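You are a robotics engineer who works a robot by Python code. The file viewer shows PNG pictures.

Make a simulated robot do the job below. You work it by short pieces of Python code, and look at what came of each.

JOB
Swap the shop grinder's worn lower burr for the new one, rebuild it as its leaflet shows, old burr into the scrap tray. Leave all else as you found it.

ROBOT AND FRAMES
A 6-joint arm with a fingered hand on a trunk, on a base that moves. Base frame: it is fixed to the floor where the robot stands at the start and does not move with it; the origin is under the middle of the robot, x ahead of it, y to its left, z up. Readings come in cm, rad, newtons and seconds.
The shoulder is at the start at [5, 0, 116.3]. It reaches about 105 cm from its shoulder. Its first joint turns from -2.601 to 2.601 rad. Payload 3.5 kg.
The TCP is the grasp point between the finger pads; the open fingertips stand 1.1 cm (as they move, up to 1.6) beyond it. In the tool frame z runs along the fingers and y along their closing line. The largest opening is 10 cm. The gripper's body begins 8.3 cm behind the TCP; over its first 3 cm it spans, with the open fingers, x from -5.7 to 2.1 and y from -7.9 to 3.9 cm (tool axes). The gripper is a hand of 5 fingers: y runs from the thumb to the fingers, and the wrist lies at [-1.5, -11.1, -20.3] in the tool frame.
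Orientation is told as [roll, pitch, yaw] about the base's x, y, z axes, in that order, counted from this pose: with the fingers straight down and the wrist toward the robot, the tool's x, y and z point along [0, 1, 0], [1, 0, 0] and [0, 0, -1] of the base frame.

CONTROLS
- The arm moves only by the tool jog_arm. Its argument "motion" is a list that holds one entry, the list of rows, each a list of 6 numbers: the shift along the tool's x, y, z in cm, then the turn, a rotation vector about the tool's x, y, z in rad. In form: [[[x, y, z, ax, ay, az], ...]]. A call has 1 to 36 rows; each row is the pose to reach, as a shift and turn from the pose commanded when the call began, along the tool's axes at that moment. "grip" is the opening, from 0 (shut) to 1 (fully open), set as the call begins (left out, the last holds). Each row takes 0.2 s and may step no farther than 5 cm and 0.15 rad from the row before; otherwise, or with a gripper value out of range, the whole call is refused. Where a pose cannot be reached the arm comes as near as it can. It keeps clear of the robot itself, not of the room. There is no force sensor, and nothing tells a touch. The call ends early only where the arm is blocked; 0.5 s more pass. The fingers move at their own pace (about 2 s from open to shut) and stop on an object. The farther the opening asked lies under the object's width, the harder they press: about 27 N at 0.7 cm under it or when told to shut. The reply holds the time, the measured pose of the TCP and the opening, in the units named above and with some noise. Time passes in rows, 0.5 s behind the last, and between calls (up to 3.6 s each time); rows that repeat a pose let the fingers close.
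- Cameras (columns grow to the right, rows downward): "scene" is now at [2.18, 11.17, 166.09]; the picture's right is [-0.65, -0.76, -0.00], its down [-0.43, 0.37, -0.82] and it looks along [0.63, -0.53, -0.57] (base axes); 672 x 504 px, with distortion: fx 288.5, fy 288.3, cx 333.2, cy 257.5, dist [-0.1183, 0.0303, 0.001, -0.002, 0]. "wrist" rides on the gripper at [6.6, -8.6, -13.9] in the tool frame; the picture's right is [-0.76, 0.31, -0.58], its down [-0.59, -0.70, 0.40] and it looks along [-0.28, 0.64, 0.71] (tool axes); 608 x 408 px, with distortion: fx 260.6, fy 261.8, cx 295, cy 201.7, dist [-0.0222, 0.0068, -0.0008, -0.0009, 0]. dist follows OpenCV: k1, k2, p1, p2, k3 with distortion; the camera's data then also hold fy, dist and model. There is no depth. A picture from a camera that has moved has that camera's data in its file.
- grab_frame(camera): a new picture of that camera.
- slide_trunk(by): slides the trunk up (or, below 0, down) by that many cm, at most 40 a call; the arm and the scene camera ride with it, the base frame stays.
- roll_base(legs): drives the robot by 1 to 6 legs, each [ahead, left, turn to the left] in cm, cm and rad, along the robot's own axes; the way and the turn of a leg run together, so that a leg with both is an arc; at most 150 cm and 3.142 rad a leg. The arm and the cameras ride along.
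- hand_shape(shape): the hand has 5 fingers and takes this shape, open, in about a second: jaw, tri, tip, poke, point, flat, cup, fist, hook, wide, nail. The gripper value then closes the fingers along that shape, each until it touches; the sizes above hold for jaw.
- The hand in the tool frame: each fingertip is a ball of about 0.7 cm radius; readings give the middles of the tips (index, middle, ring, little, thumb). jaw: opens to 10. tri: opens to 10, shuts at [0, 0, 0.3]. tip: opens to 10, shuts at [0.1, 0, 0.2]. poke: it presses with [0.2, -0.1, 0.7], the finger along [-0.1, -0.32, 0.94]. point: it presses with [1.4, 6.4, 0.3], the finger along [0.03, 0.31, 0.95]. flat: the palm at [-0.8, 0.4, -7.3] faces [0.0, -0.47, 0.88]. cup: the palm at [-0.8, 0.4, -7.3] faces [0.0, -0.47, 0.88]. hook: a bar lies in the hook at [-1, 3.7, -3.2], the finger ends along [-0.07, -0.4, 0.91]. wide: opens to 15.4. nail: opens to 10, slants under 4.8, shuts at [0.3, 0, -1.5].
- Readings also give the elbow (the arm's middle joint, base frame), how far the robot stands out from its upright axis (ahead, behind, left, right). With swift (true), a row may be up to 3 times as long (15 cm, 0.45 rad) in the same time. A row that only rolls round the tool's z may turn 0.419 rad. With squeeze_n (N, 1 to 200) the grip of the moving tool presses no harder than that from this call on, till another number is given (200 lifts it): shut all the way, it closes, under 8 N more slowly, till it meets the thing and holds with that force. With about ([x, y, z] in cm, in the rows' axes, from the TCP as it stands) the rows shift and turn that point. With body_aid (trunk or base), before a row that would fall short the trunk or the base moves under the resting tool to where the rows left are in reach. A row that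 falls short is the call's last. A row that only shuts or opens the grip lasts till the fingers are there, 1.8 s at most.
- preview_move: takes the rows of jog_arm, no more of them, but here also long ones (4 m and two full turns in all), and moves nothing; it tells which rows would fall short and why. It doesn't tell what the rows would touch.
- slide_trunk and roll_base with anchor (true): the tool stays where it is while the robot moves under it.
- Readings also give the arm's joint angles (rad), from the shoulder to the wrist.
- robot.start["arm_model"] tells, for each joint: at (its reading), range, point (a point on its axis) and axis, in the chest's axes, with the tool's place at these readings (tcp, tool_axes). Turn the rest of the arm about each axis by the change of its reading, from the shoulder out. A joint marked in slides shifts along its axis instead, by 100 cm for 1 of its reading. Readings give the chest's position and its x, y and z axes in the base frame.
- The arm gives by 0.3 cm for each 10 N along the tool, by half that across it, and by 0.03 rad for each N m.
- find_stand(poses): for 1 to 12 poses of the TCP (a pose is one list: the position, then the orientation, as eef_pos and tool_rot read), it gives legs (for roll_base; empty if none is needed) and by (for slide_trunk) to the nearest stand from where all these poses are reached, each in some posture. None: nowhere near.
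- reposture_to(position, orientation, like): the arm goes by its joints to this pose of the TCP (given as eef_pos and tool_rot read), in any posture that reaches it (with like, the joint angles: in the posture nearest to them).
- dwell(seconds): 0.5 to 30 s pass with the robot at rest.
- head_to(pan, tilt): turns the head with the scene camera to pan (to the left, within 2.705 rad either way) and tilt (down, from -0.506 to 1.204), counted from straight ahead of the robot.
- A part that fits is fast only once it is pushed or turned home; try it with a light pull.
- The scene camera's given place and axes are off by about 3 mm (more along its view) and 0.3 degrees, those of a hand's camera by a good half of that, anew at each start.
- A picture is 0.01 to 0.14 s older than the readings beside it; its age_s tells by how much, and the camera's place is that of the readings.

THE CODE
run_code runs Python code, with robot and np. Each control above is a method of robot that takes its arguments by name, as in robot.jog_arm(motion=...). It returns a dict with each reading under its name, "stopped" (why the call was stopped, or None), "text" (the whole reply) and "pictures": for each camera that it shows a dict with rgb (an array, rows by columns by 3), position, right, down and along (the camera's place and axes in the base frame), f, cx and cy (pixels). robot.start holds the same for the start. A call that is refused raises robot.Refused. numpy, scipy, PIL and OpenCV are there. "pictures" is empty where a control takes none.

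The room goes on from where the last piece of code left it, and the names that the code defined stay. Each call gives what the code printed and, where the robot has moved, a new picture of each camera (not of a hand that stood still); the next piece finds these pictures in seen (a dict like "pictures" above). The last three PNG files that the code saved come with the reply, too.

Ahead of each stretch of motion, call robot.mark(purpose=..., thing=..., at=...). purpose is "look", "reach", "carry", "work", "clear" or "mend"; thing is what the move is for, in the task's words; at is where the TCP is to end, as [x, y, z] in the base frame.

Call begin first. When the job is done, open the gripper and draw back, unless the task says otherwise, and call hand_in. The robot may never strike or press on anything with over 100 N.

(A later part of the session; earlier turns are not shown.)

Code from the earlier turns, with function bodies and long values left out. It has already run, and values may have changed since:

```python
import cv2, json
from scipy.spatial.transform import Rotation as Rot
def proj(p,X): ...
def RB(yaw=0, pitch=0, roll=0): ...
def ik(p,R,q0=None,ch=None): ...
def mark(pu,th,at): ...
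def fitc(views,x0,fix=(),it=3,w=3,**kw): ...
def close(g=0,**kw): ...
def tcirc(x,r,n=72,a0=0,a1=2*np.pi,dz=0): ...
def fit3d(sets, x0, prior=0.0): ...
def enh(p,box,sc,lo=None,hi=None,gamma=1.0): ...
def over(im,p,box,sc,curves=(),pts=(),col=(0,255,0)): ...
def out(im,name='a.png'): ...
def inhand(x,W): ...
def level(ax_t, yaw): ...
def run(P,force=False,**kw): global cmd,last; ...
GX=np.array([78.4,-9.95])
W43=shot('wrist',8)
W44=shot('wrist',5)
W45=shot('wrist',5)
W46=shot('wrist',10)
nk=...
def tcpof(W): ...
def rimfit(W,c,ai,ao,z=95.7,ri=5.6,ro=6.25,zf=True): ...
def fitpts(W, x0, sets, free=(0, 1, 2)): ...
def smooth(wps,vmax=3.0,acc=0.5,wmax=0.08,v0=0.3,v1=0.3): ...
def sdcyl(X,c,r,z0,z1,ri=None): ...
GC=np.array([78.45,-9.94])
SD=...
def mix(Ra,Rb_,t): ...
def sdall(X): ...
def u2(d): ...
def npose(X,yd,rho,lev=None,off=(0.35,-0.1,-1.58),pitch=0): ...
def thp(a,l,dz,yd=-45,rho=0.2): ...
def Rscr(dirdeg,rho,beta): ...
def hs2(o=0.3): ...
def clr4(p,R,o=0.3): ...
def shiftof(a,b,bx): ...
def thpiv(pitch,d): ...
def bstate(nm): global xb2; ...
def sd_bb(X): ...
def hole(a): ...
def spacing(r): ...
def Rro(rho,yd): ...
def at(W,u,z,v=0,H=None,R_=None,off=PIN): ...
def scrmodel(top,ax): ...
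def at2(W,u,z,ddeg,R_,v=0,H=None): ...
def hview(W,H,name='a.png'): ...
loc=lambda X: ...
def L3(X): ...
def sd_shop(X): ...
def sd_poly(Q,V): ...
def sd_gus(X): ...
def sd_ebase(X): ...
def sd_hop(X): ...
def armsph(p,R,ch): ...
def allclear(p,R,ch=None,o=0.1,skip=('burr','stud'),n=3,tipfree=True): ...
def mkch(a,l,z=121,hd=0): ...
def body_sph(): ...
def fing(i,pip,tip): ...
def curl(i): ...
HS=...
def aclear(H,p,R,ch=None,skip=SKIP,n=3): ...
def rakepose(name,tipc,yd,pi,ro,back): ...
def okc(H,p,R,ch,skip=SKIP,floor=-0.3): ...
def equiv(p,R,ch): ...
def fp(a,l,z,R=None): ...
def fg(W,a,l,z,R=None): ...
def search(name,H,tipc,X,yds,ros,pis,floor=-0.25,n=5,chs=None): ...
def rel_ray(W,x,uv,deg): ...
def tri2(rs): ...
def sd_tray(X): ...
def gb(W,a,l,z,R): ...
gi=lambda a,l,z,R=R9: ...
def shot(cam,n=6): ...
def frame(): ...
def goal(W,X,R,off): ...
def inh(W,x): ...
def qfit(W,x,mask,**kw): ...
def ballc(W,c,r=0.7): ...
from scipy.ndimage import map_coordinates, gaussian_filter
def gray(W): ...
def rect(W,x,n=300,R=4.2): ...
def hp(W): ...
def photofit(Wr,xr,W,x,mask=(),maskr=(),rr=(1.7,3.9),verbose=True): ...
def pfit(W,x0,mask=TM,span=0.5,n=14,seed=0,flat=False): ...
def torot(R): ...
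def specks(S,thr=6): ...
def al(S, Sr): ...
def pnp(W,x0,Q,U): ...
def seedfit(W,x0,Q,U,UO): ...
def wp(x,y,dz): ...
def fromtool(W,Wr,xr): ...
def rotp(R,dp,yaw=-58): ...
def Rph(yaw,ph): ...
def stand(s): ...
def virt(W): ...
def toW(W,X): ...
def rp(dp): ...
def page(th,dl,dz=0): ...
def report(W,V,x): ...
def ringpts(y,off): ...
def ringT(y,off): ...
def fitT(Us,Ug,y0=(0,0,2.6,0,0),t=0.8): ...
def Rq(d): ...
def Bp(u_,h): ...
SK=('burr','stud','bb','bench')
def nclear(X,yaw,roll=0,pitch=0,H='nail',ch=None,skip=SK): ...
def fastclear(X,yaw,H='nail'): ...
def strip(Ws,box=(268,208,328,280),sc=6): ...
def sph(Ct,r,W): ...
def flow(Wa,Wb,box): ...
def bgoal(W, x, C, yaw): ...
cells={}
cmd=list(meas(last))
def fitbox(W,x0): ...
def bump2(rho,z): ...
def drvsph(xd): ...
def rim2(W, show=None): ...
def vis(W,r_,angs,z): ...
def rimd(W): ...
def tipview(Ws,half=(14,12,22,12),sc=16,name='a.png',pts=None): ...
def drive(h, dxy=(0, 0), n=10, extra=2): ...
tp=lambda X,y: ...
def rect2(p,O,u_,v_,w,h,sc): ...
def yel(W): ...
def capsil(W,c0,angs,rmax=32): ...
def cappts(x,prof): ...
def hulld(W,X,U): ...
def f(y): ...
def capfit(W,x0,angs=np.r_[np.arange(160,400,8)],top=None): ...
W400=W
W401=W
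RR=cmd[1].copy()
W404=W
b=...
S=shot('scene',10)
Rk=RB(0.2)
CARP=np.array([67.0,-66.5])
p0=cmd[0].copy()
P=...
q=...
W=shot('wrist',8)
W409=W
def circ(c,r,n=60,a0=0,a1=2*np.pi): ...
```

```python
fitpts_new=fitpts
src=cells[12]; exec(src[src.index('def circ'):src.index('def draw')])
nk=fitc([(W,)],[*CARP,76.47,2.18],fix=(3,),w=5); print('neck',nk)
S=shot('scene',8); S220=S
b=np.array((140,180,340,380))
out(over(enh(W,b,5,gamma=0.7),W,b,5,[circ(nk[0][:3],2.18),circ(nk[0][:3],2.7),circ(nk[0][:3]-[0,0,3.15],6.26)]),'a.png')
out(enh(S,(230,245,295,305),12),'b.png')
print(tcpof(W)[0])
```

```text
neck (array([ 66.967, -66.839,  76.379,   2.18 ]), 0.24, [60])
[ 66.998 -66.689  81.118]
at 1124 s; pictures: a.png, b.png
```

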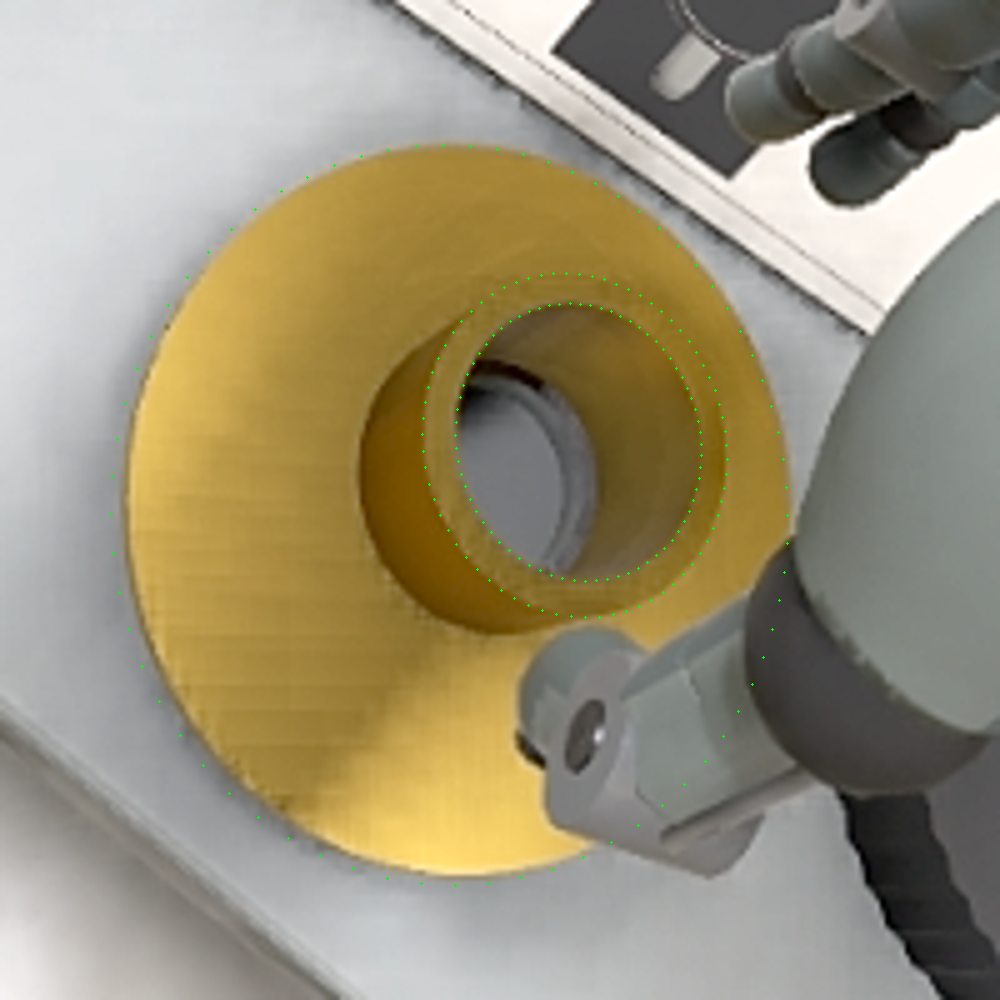

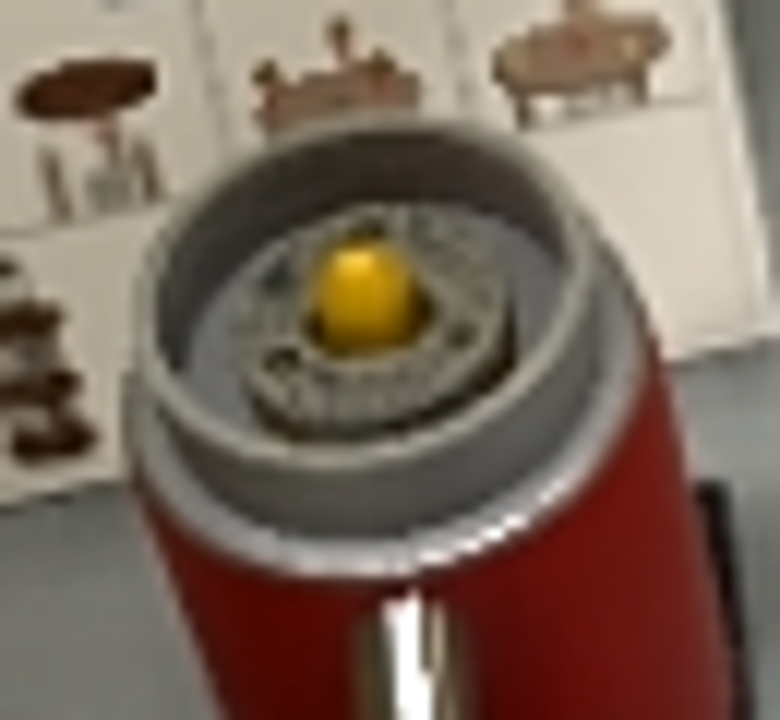

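```python
for Wx,g in ((W45,[*GX,100.5,2.18]),(W46,[78.3,-10,108.2,2.18])):
    n_=fitc([(Wx,)],g,fix=(3,),w=4); pt,Rt=tcpof(Wx); print(n_,Rt.T@(n_[0][:3]-pt))
pg,Rg=goal(W409,nk[0][:3],Rk,(0,-0.08,-1.0)); print(pg)
r=run(smooth([(pg+[0,0,2],Rg),(pg,Rg)],vmax=1.6,acc=0.35,v0=0.5,v1=0.25))
r=close(0,squeeze_n=20)
W=shot('wrist',8); W410=W
pt,Rt=tcpof(W); nk=fitc([(W,)],[*(pt+Rt@[0,-0.08,-1.0]),2.18],fix=(3,),w=4); print(nk,Rt.T@(nk[0][:3]-pt))
b=np.array((150,150,370,370))
out(over(enh(W,b,5,gamma=0.7),W,b,5,[circ(nk[0][:3],2.18),circ(nk[0][:3],2.7),circ(nk[0][:3]-[0,0,3.15],6.2)]),'a.png')
```

```text
(array([ 78.288,  -9.827, 100.702,   2.18 ]), 0.4, [49]) [ 0.158  0.033 -0.915]
(array([ 78.325,  -9.864, 108.222,   2.18 ]), 0.53, [46]) [ 0.135  0.011 -0.916]
[ 67.048 -66.635  75.261]
t 1125.4 pos [ 67.139 -66.624  75.04 ] err [ 0.091  0.01  -0.221] rerr [1. 1. 3.] gap 7.45 q [0.728, 1.108, 0.0, 0.079, 0.717, -0.819, -1.337]
t 1127.2 pos [ 67.177 -66.613  75.05 ] err [ 0.129  0.022 -0.211] rerr [1. 1. 3.] gap 4.77 q [0.726, 1.11, 0.0, 0.079, 0.717, -0.819, -1.337]
tips [[0.87, 2.96, 0.46], [-0.96, 2.86, 0.42], [-2.26, -1.76, -4.23], [-3.3, -1.58, -5.02], [0.01, -3.41, 0.29]]
(array([ 66.963, -66.653,  76.453,   2.18 ]), 0.46, [44]) [-0.089 -0.266 -1.079]
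at 1127 s; pictures: scene, wrist, a.png
```

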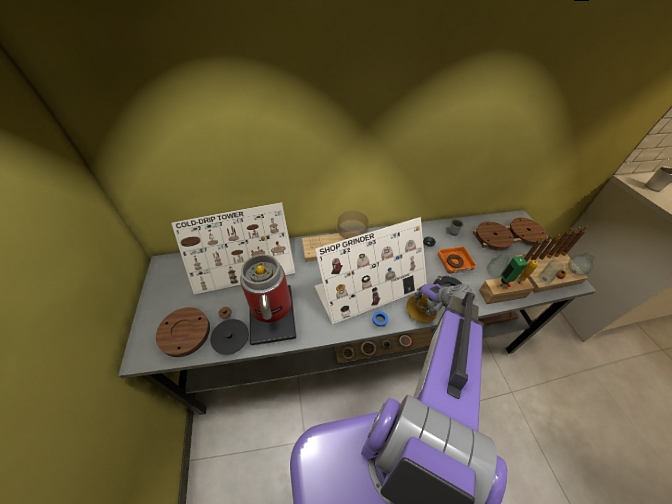

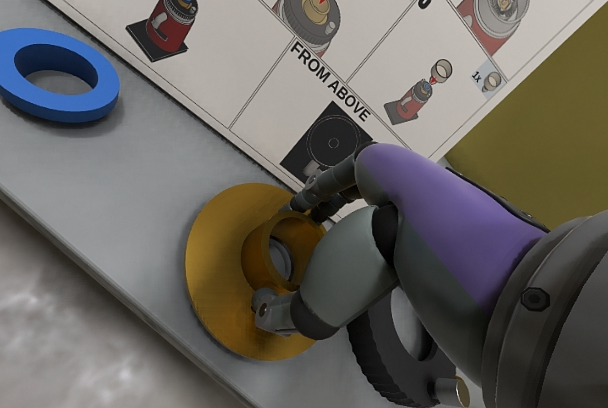

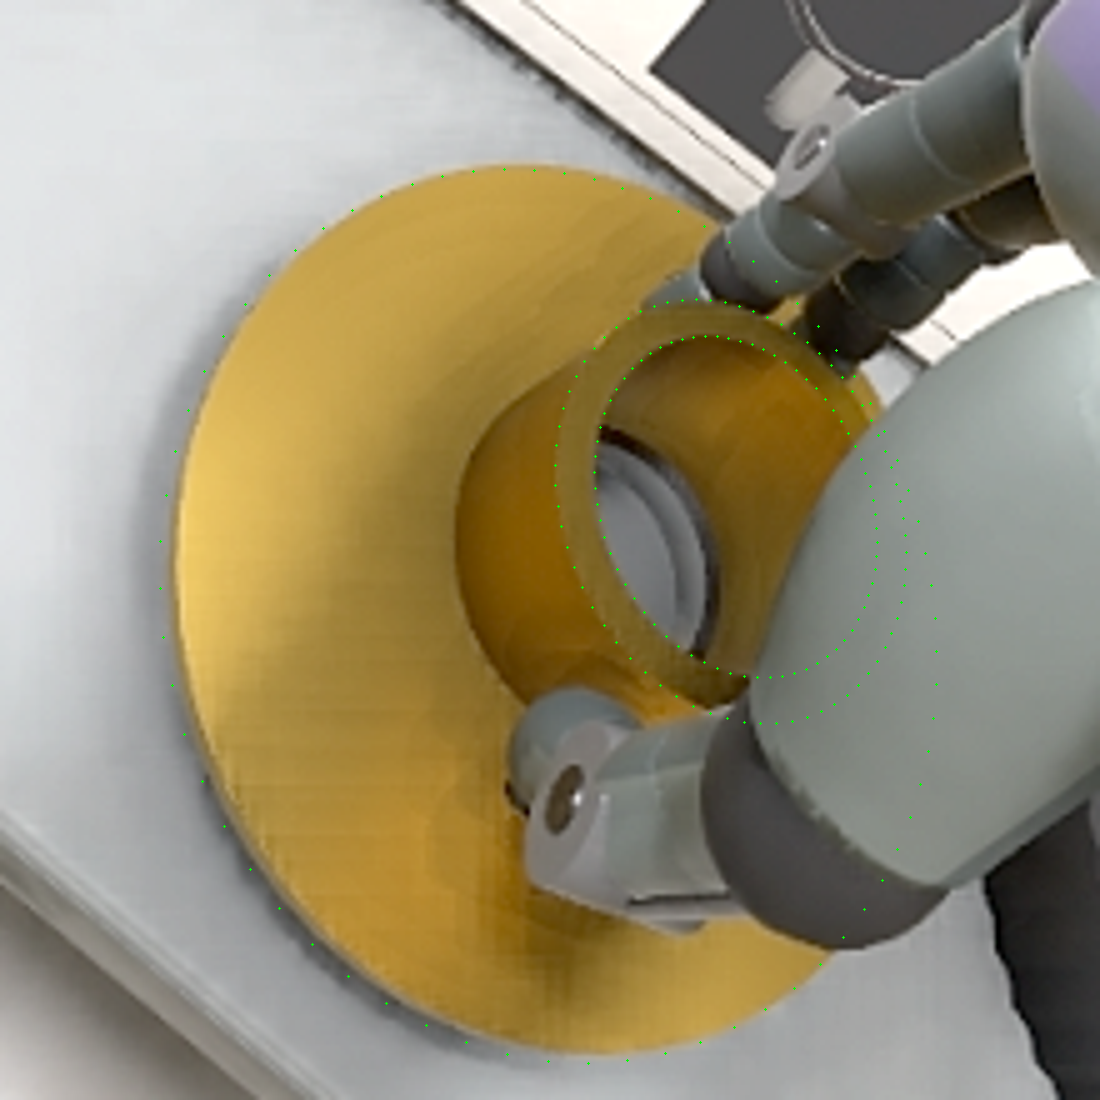

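```python
a_=np.linspace(0,2*np.pi,24,endpoint=False)
HC=np.r_[HS['tri'],np.c_[5.6*np.cos(a_),5.6*np.sin(a_)-0.2,0*a_+2.5,0*a_+0.7],np.c_[3.4*np.cos(a_),3.4*np.sin(a_)-0.2,0*a_+2.9,0*a_+0.5]]
R1=RB(0.45); p0=cmd[0].copy()
P=smooth([(p0+[0,0,2.5],Rk),(p0+[0,0,8],Rk),((68,-66,93),Rk),((73.5,-59,103),Rk),((80,-42,106),RB(0.25)),((81,-26,105.8),RB(0.38)),((79.3,-15,104),R1)],vmax=3.3,acc=0.35,v0=0.3,v1=0.4)
q=None
for i,(p,R) in enumerate(P):
    q,bad=ik(p,R,q)
    if i%3==0 or bad or i==len(P)-1: print(i,p.round(1),q.round(2),bad,aclear(HC,p,R,skip=SK+('carrier',),n=2))
print(ik(np.array([*GC[:2],98.0]),R1))
```

```text
0 [ 67.  -66.6  75.7] [ 0.73  1.12  0.    0.07  0.72 -0.82 -1.33] [] [(1.6, 'ebase', [0.0, 5.0, 2.0]), (1.7, 'gus', [0.0, 5.0, 2.0])]
3 [ 67.  -66.6  79.1] [ 0.73  1.17  0.    0.06  0.68 -0.86 -1.28] [] [(2.4, 'collar', [-5.0, 1.0, 2.0]), (3.3, 'gus', [0.0, 5.0, 2.0])]
6 [ 67.1 -66.6  85.4] [ 0.73  1.29  0.    0.04  0.62 -0.95 -1.19] [] [(6.4, 'gus', [0.0, 5.0, 2.0]), (6.4, 'shop', [0.0, 5.0, 2.0])]
9 [ 68.3 -65.7  94.3] [ 0.7   1.46  0.    0.02  0.56 -1.08 -1.05] [] [(9.7, 'gus', [0.0, 5.0, 2.0]), (9.7, 'shop', [0.0, 5.0, 2.0])]
12 [ 72.1 -61.1 101.6] [ 0.58  1.6   0.    0.03  0.47 -1.15 -0.86] [] [(9.2, 'shop', [0.0, 5.0, 2.0]), (9.8, 'gus', [-1.0, 5.0, 2.0])]
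15 [ 76.5 -53.2 104.7] [ 0.41  1.66  0.    0.03  0.39 -1.14 -0.67] [] [(5.6, 'shop', [0.0, 5.0, 2.0]), (11.2, 'gus', [-5.0, 3.0, 2.0])]
18 [ 79.6 -44.2 105.9] [ 0.22  1.69  0.    0.04  0.3  -1.11 -0.5 ] [] [(4.2, 'shop', [0.0, 5.0, 2.0]), (9.9, 'gus', [5.0, 1.0, 2.0])]
21 [ 80.7 -34.7 106. ] [ 0.05  1.69  0.    0.04  0.23 -1.08 -0.39] [] [(4.1, 'shop', [-2.0, 2.0, 3.0]), (9.6, 'gus', [-3.0, -1.0, 3.0])]
24 [ 81.  -25.5 105.8] [-0.11  1.68  0.    0.05  0.18 -1.06 -0.29] [] [(3.9, 'shop', [-3.0, -1.0, 3.0]), (7.9, 'rim', [5.0, 1.0, 2.0])]
27 [ 80.2 -19.  104.9] [-0.22  1.66  0.    0.06  0.13 -1.03 -0.21] [] [(4.6, 'shop', [-5.0, -2.0, 2.0]), (5.9, 'rim', [3.0, -0.0, 3.0])]
30 [ 79.4 -15.5 104.1] [-0.29  1.65  0.    0.06  0.1  -1.01 -0.17] [] [(5.1, 'rim', [0.0, 3.0, 3.0]), (7.1, 'shop', [-5.0, -2.0, 2.0])]
31 [ 79.3 -15.  104. ] [-0.3   1.65  0.    0.06  0.1  -1.01 -0.16] [] [(5.0, 'rim', [-1.0, 3.0, 3.0]), (7.5, 'shop', [-5.0, -2.0, 2.0])]
(array([-0.388,  1.535,  0.   ,  0.069,  0.033, -0.889, -0.055]), [])
at 1127 s; pictures: none, as the robot has not moved
```

```python
mark('carry','upper burr carrier',(GC[0],GC[1],98.0))
r=run(P); print(r['fingertips'])
W=shot('wrist',8); W411=W
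pt,Rt=tcpof(W); nk=fitc([(W,)],[*(pt+Rt@[-0.08,-0.2,-1.05]),2.18],fix=(3,),w=4); print(nk,Rt.T@(nk[0][:3]-pt))
b=np.array((100,130,380,400))
out(over(enh(W,b,4,gamma=0.7),W,b,4,[circ(nk[0][:3],2.18),circ(nk[0][:3],2.7),circ(nk[0][:3]-[0,0,3.15],6.15),circ([*GC[:2],95.65],6.22)]),'a.png')
```

```text
t 1134.7 pos [ 79.242 -15.063 104.06 ] err [-0.058 -0.063  0.06 ] rerr [3. 0. 2.] gap 4.09 q [-0.291, 1.648, 0.0, 0.059, 0.106, -1.009, -0.168]
[[0.91, 2.73, 0.41], [-0.96, 2.86, 0.42], [-2.32, -1.99, -5.48], [-3.19, -1.72, -6.25], [-0.11, -3.3, 0.33]]
(array([ 79.327, -15.35 , 105.115,   2.18 ]), 0.63, [48]) [-0.248 -0.204 -0.81 ]
at 1135 s; pictures: scene, wrist, a.png
```

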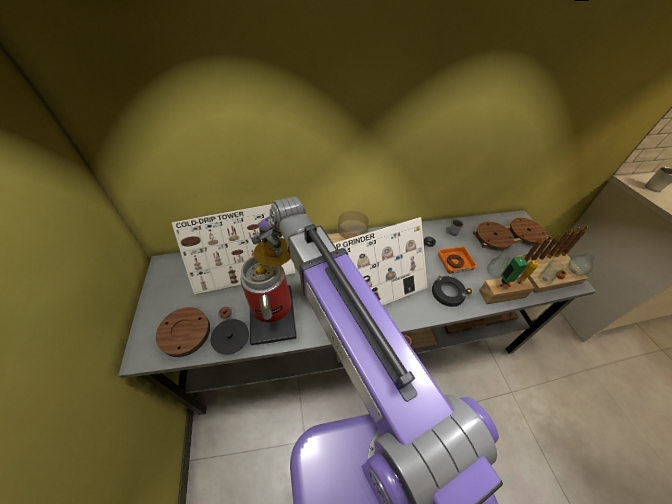

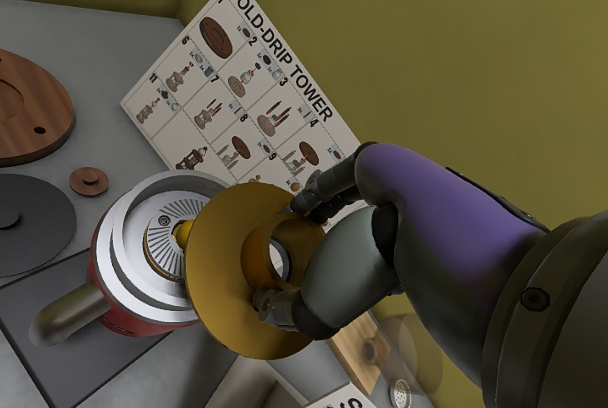

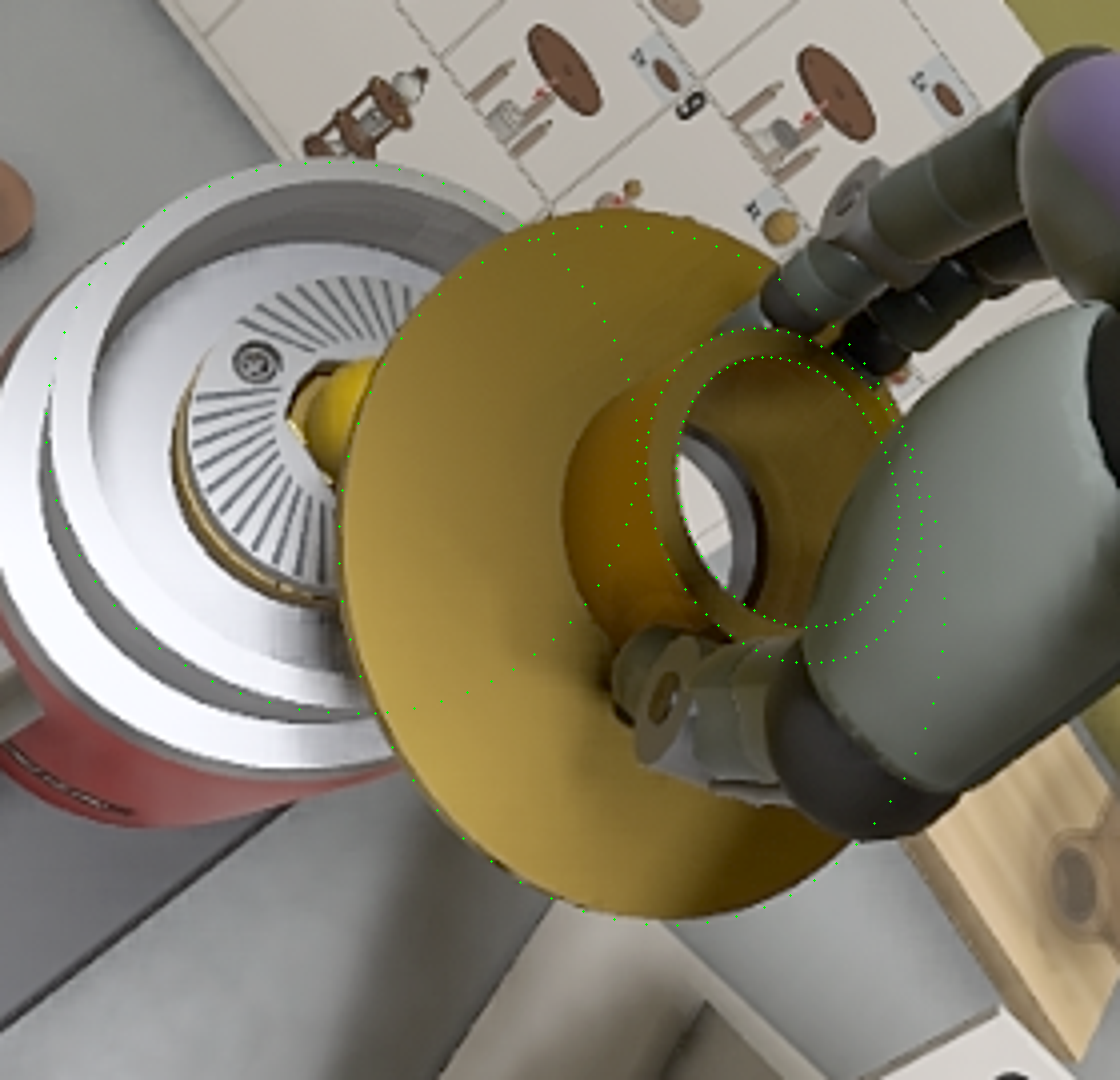

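```python
n9=fitc([(W409,)],[66.967,-66.839,76.379,2.18],fix=(3,),w=3)[0]
fl=fitc([(W409,-0.3,3.3)],[n9[0],n9[1],73.3,6.15],fix=(0,1),w=3); print(n9,fl)
n3=fitc([(W43,)],[*GX,99.05,2.18],fix=(3,))[0]; print(n3,fitc([(W43,-0.5,3.0)],[*n3[:2],96,6.2],fix=(0,1)))
u=proj(W43,n3[:3]).astype(int); b=np.array((u[0]-110,u[1]-100,u[0]+60,u[1]+110))
out(enh(W43,b,5,gamma=0.7),'a.png')
```

```text
[ 66.967 -66.84   76.379   2.18 ] (array([ 66.967, -66.84 ,  73.592,   6.106]), 0.2, [60])
[78.356 -9.884 98.817  2.18 ] (array([78.356, -9.884, 95.911,  6.167]), 0.46, [56])
at 1135 s; pictures: a.png
```

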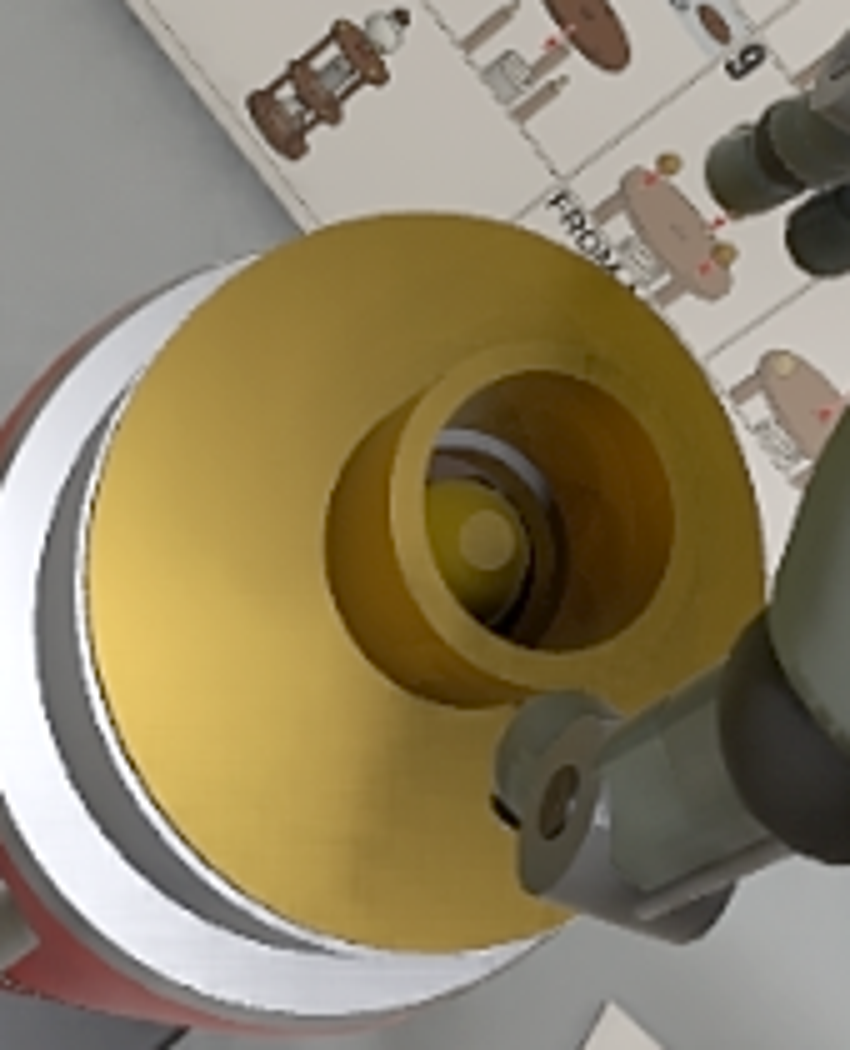

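```python
def tedges(W,x,r_,dz,angs,L=2.0,thr=3):
    g=gaussian_filter(W['rgb'].astype(float),(0.6,0.6,0)); M=Rot.from_rotvec([x[3],x[4],0]).as_matrix()
    f=lambda rr,a:proj(W,np.array(x[:3])+np.c_[rr*np.cos(a),rr*np.sin(a),0*a+dz]@M.T).reshape(-1,2)
    a=np.radians(np.array(angs,float)); U=f(r_,a); T=f(r_,a+0.01)-U; N=np.c_[T[:,1],-T[:,0]]; N/=np.linalg.norm(N,axis=1)[:,None]
    t=np.arange(-L-0.5,L+.51,.1); o=[]
    for u_,n_ in zip(U,N):
        Q=u_+t[:,None]*n_
        if Q.min()<1 or Q[:,0].max()>g.shape[1]-2 or Q[:,1].max()>g.shape[0]-2: continue
        v=np.stack([map_coordinates(g[...,k],[Q[:,1],Q[:,0]],order=1) for k in range(3)],1)
        m=np.linalg.norm(v[10:]-v[:-10],axis=1); i=m.argmax()
        if m[i]>thr and 0<i<len(m)-1: o.append(Q[i+5])
    return o
def modelfit(W,x0,parts,Ls=(4,2,1.2),prior=3.0,show=True):
    x=np.array(x0,float)
    for L in Ls:
        sets=[(W,tedges(W,x,r_,dz,an,L),r_,dz) for r_,dz,an in parts]
        x,m=fit3d(sets,x,prior=prior)
    o,ax=inhand(x,W)
    if show: print('fit',x[:3],np.degrees(x[3:]).round(1),'rms',m,[len(s[1]) for s in sets],'in hand',o.round(2),ax.round(3))
    return x,sets
def showfit(W,x,parts,sets,b,sc,extra=(),gamma=0.7):
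    b=np.array(b); im=over(enh(W,b,sc,gamma=gamma),W,b,sc,[tcirc(x,r_,90,dz=dz) for r_,dz,an in parts]+list(extra))
    for s in sets:
        for e in s[1]:
            q=(e+.5-b[:2])*sc; cv2.circle(im,(int(q[0]),int(q[1])),2,(255,0,0),-1)
    return im
W=W411; yw=np.degrees(0.45)
CP=[(6.106,-2.79,np.r_[yw+np.arange(25,215,6)]),(2.18,0,yw+np.arange(-10,180,10)),(2.7,-2.79,yw+np.arange(70,150,10))]
x411,st=modelfit(W,np.r_[nk[0][:3],0,0],CP)
xr=rimfit(W,GC,np.r_[np.arange(0,140,12)],np.r_[np.arange(0,70,12),np.arange(130,240,12)],ri=5.61,ro=6.22)
out(showfit(W,x411,CP,st,(100,130,380,400),4,[circ(xr[:3],6.22),circ(xr[:3],5.61)]),'a.png')
```

```text
fit [ 79.247 -15.343 105.218] [2.6 0.7] rms 0.33 [31, 18, 8] in hand [-0.21 -0.27 -0.91] [-0.041 -0.013 -0.999]
rim [78.517 -9.939 95.815] 0.57
 ri [5.58 5.38 5.61 5.56 5.57 5.59 5.62 5.61 5.64 5.62 5.63 5.62]
 ro [6.2  6.21 6.2  6.17 6.18 6.23 6.25 6.23 6.32 6.21 6.23 6.21 6.21 6.2  6.16 6.29]
at 1135 s; pictures: a.png
```

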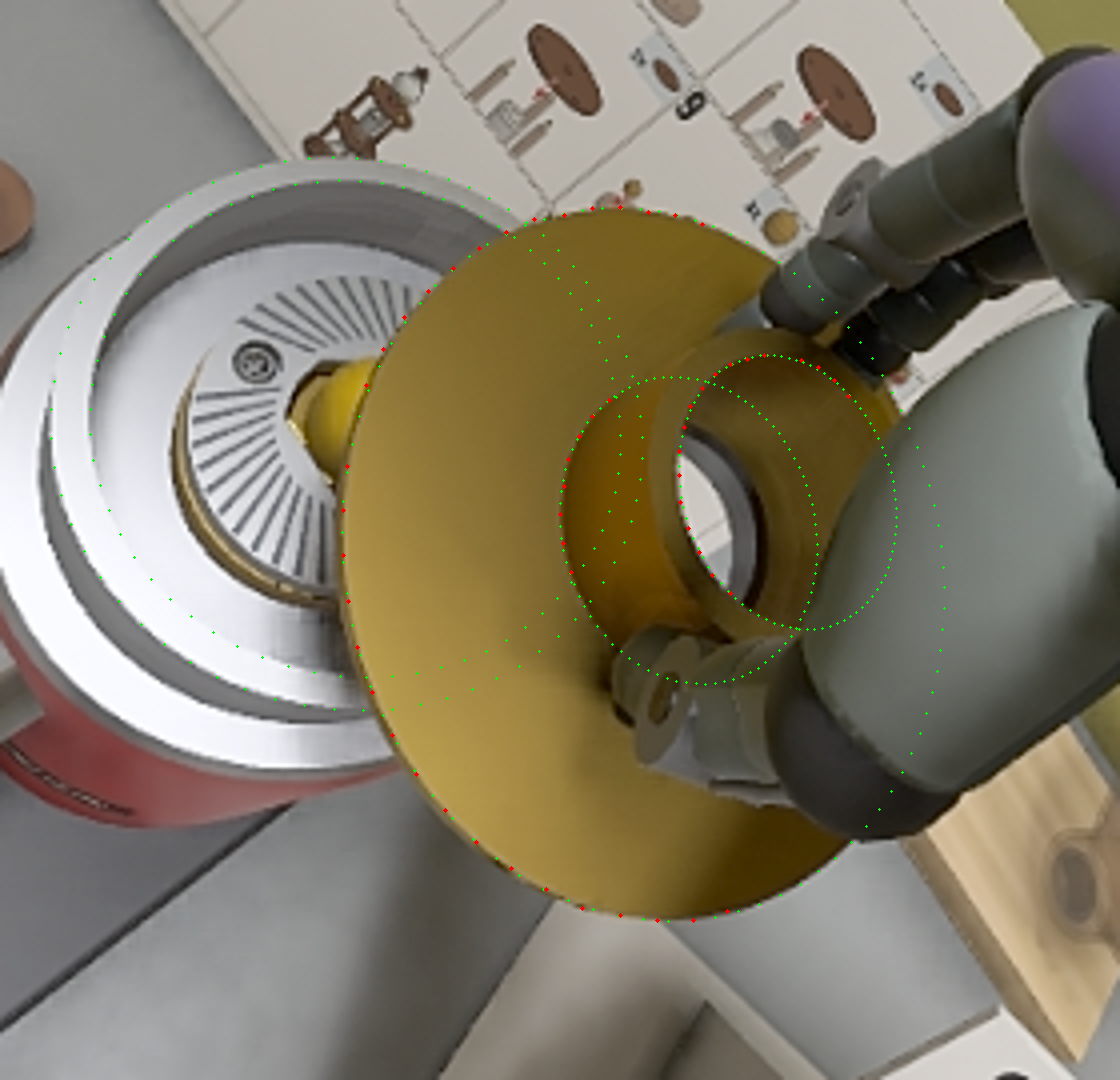

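```python
CP43=[(6.106,-2.79,yw+np.arange(-60,175,6)),(2.18,0,yw+np.arange(0,360,10)),(2.7,-2.79,yw+np.arange(70,150,10))]
x43,st=modelfit(W43,np.r_[n3[:3],0,0],CP43)
for z0 in (95.4,95.6):
    U=tedges(W43,np.r_[x43[:2],z0,0,0],6.22,0,yw+np.arange(80,170,6),L=1.2)
    print(fitpts([(W43,U)],[*x43[:2],z0,6.22],fix=(0,1,3)))
o,ax=inhand(x411,W411); RL=level(ax,0.45)
pg,Rg=goal(W411,(78.5,-9.95,95.75+3.25+1.6),RL,o); print(pg)
r=run(smooth([(pg+[0.2,-1.2,2.6],Rg),(pg+[0,0,0.8],Rg),(pg,Rg)],vmax=1.5,acc=0.3,v0=0.3,v1=0.2))
W=shot('wrist',8); W412=W; pt,Rt=tcpof(W)
x412,st=modelfit(W,np.r_[pt+Rt@o,0,0],CP)
out(showfit(W,x412,CP,st,(130,150,370,400),4.4,[circ([78.5,-9.95,95.7],6.22)]),'a.png')
```

```text
fit [78.26  -9.864 98.993] [-0.5  0.6] rms 0.34 [37, 36, 8] in hand [ 0.1  -0.28  4.3 ] [ 0.006  0.008 -1.   ]
(array([78.26 , -9.864, 95.4  ,  6.22 ]), 0.0)
(array([78.26 , -9.864, 95.959,  6.22 ]), 0.26)
[78.564 -9.648 99.371]
t 1136.9 pos [78.449 -9.499 99.39 ] err [-0.115  0.15   0.019] rerr [-1.  0.  4.] gap 4.09 q [-0.41, 1.564, 0.0, 0.073, -0.031, -0.927, -0.028]
fit [ 78.38   -9.764 100.383] [-0.1 -0.3] rms 0.33 [29, 18, 8] in hand [-0.15 -0.28 -0.92] [-0.044 -0.017 -0.999]
at 1137 s; pictures: scene, wrist, a.png
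```

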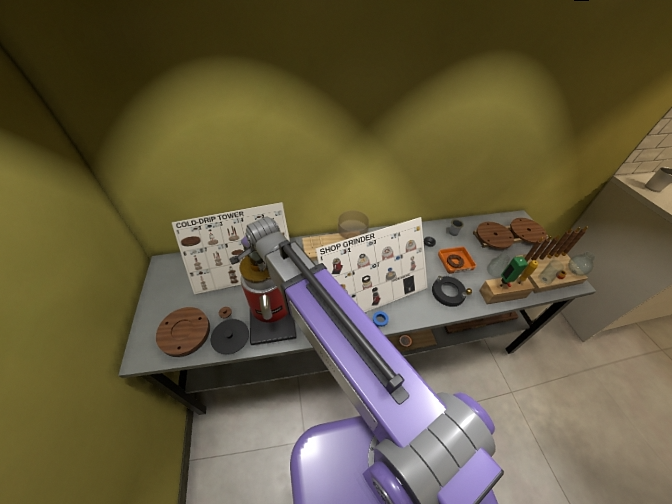

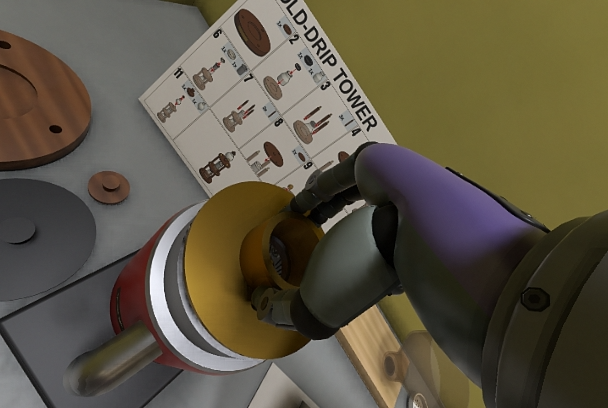

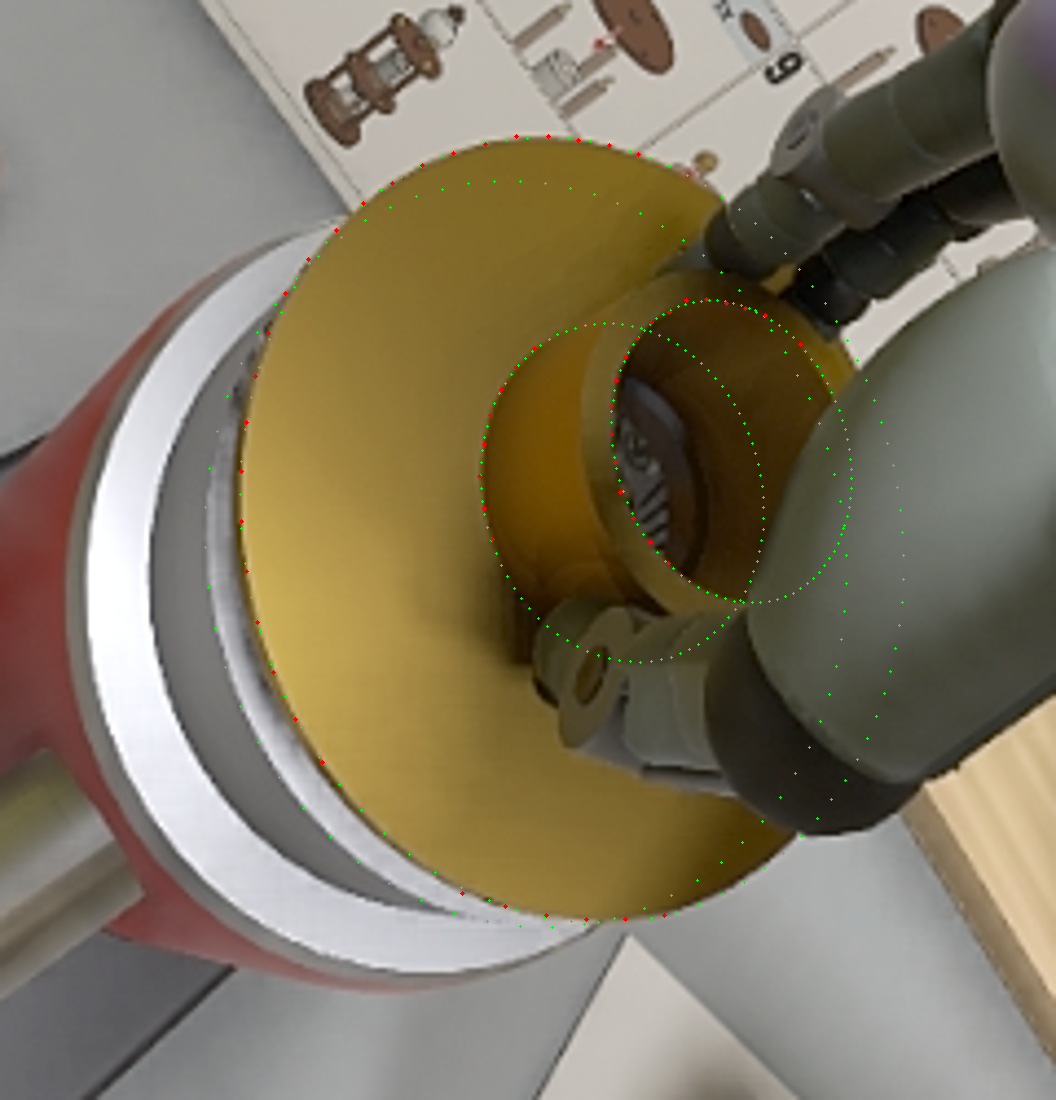

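```python
res=[]
for Wx,yy in ((W400,0),(W401,0),(W404,0),(W411,yw)):
    xq=rimfit(Wx,GC,np.r_[np.arange(20,170,12),-35,-45] if Wx is not W411 else np.arange(24,140,12),np.arange(20,170,15) if Wx is not W411 else np.r_[np.arange(0,70,12),np.arange(130,230,12)],ri=5.61,ro=6.22)
    a0,a1=np.radians((yy+95,yy+165))
    e1=fitc([(Wx,a0,a1)],[*xq[:2],xq[2]-3.0,6.22],fix=(0,1,3),w=3,sign=1)
    a0,a1=np.radians((yy+70,yy+200))
    e2=fitc([(Wx,a0,a1)],[*xq[:2],xq[2]-3.0,7.3],fix=(0,1),w=3,sign=-1)
    print('neckbase dz',e1[0][2]-xq[2],e1[1:],'shoulder',e2[0][2]-xq[2],e2[0][3],e2[1:])
b=np.array((80,160,330,400))
out(over(enh(W411,b,4),W411,b,4,[circ(e1[0][:3],6.22),circ(e2[0][:3],e2[0][3])]),'a.png')
```

```text
rim [78.537 -9.991 95.7  ] 0.42
 ri [5.62 5.63 5.62 5.63 5.61 5.61 5.61 5.62 5.61 5.62 5.61 5.57 5.64 5.61 5.46]
 ro [6.21 6.35 6.22 6.23 6.2  6.21 6.18 6.2  6.23 6.23]
neckbase dz -3.39800372773432 (0.2, [53]) shoulder -3.5223450369775833 7.099495823551512 (0.14, [57])
rim [78.567 -9.978 95.725] 0.43
 ri [5.6  5.6  5.6  5.6  5.6  5.61 5.63 5.61 5.61 5.61 5.61 5.61 5.62 5.47 5.76]
 ro [6.21 6.29 6.23 6.21 6.3  6.2  6.21 6.22 6.22 6.22]
neckbase dz -3.3824235599015964 (0.18, [60]) shoulder -3.2570636518112366 7.122089648055191 (0.48, [41])
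rim [78.574 -9.899 95.63 ] 0.29
 ri [5.62 5.66 5.61 5.6  5.61 5.59 5.61 5.62 5.62 5.61 5.6  5.62 5.58 5.51 5.61]
 ro [6.23 6.25 6.24 6.21 6.21 6.18 6.22 6.23 6.23 6.24]
neckbase dz -3.4296919059645745 (0.19, [60]) shoulder -3.5840360178421946 7.0987813366313395 (0.34, [59])
rim [78.544 -9.882 95.677] 0.42
 ri [5.46 5.61 5.6  5.61 5.63 5.61 5.63 5.62 5.61 5.61]
 ro [6.27 6.25 6.24 6.21 6.21 6.25 6.16 6.2  6.3  6.2  6.23 6.23 6.23 6.22 6.21]
neckbase dz -3.407483966786529 (0.25, [46]) shoulder -3.463746300130069 7.112522666163618 (0.3, [59])
at 1137 s; pictures: a.png
```

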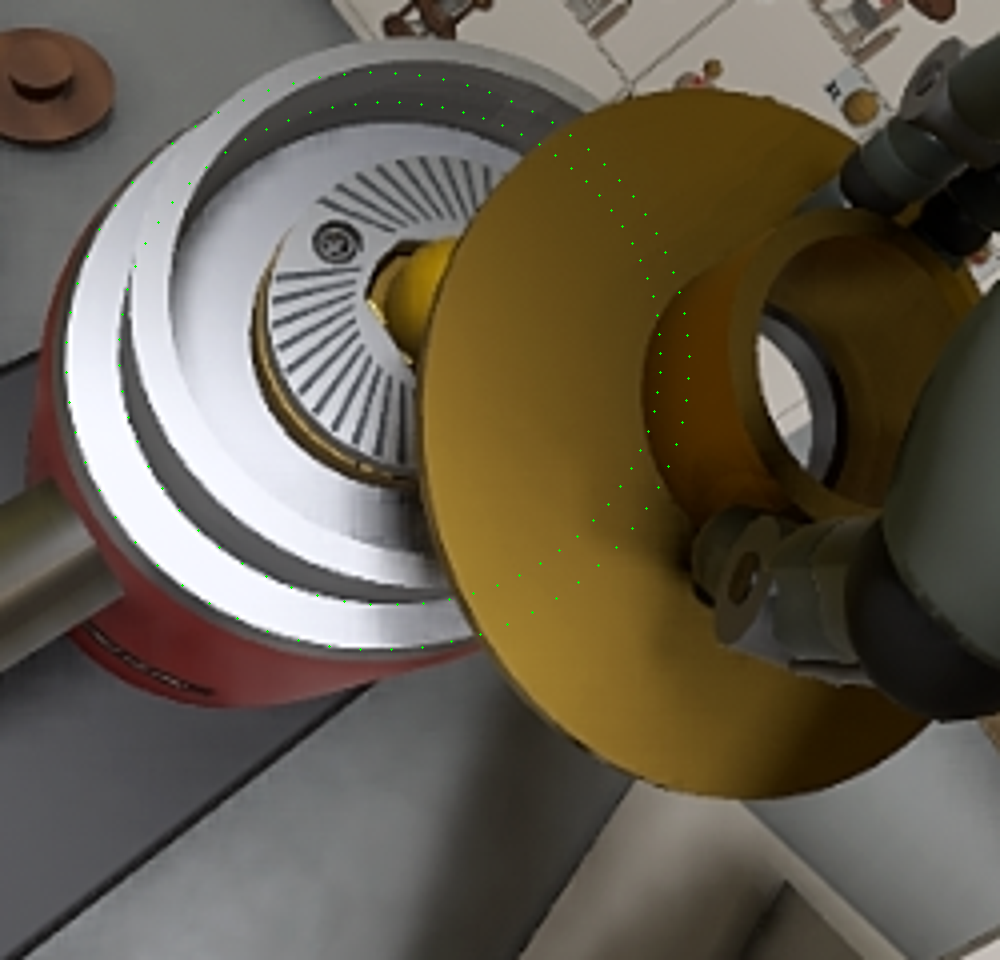

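```python
def gparts(y,rim=True): return [(6.22,-3.4,y+np.arange(70,178,5)),(7.11,-3.48,y+np.arange(45,200,5))]+([(6.22,0,y+np.arange(90,172,6))] if rim else [])
g412,sg=modelfit(W412,[78.45,-9.9,95.65,0,0],gparts(yw),Ls=(2.5,1.5,1.0),prior=1000)
print('carrier-rim',x412[:3]-g412[:3])
g43,s43=modelfit(W43,[78.3,-9.9,95.6,0,0],gparts(yw),Ls=(2.0,1.2,1.0),prior=1000)
print('orig carrier-rim',x43[:3]-g43[:3])
out(np.hstack([showfit(W412,g412,gparts(yw),sg,(130,170,300,400),4.4),showfit(W43,g43,gparts(yw),s43,(130,170,300,400),4.4)]),'a.png')
```

```text
fit [ 78.58  -10.004  95.51 ] [-0. -0.] rms 0.23 [21, 28, 11] in hand [-0.21 -0.14  3.96] [-0.048 -0.013 -0.999]
carrier-rim [-0.2    0.239  4.873]
fit [78.379 -9.922 95.332] [ 0. -0.] rms 0.26 [20, 29, 13] in hand [-0.02 -0.18  7.96] [ 0.003 -0.005 -1.   ]
orig carrier-rim [-0.12   0.058  3.662]
at 1137 s; pictures: a.png
```

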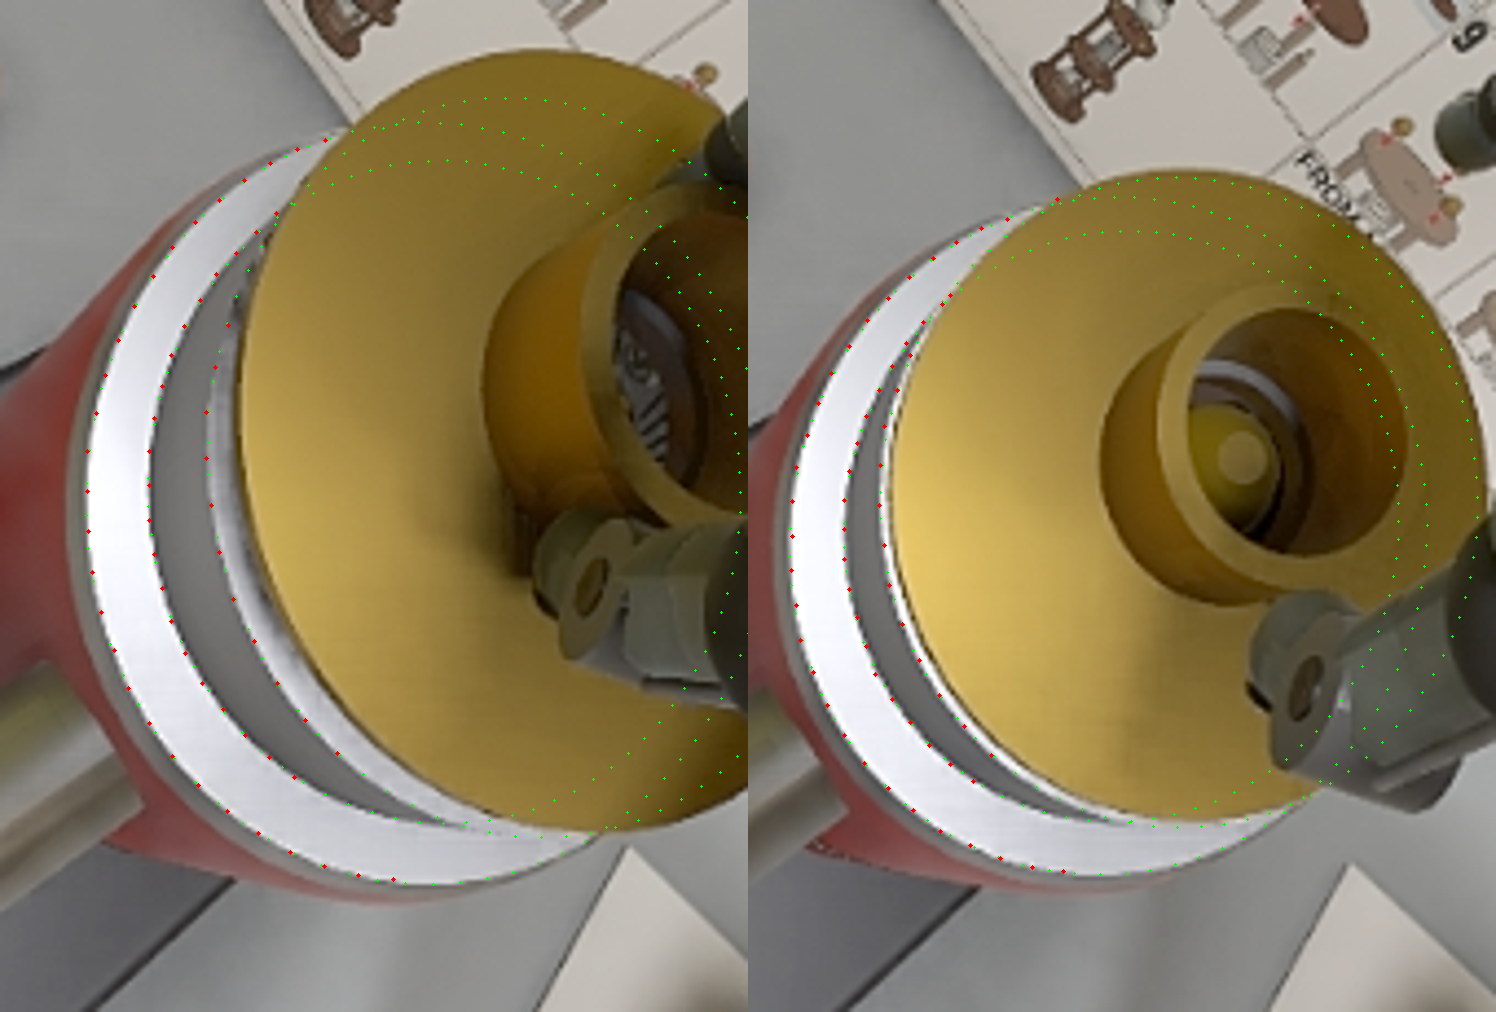

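```python
pt,Rt=tcpof(W44)
x44,st=modelfit(W44,np.r_[pt+Rt@[0.1,0,-0.95],0,0],CP)
g44,s44=modelfit(W44,[78.35,-9.9,95.4,0,0],gparts(yw),Ls=(2.0,1.2,1.0),prior=1000)
ref=x44[:3]-g44[:3]; print('ref',ref,'now',x412[:3]-g412[:3])
out(np.hstack([showfit(W44,g44,gparts(yw),s44,(130,170,300,400),4.4),showfit(W44,x44,CP,st,(150,170,320,400),4.4)]),'a.png')
```

```text
fit [78.338 -9.852 99.256] [-0.8 -0.1] rms 0.41 [29, 18, 8] in hand [ 0.2  -0.06 -1.15] [ 0.014 -0.001 -1.   ]
fit [78.272 -9.913 95.448] [ 0. -0.] rms 0.4 [5, 23, 2] in hand [ 0.17 -0.12  2.66] [ 0.001 -0.005 -1.   ]
ref [0.066 0.061 3.809] now [-0.2    0.239  4.873]
at 1137 s; pictures: a.png
```

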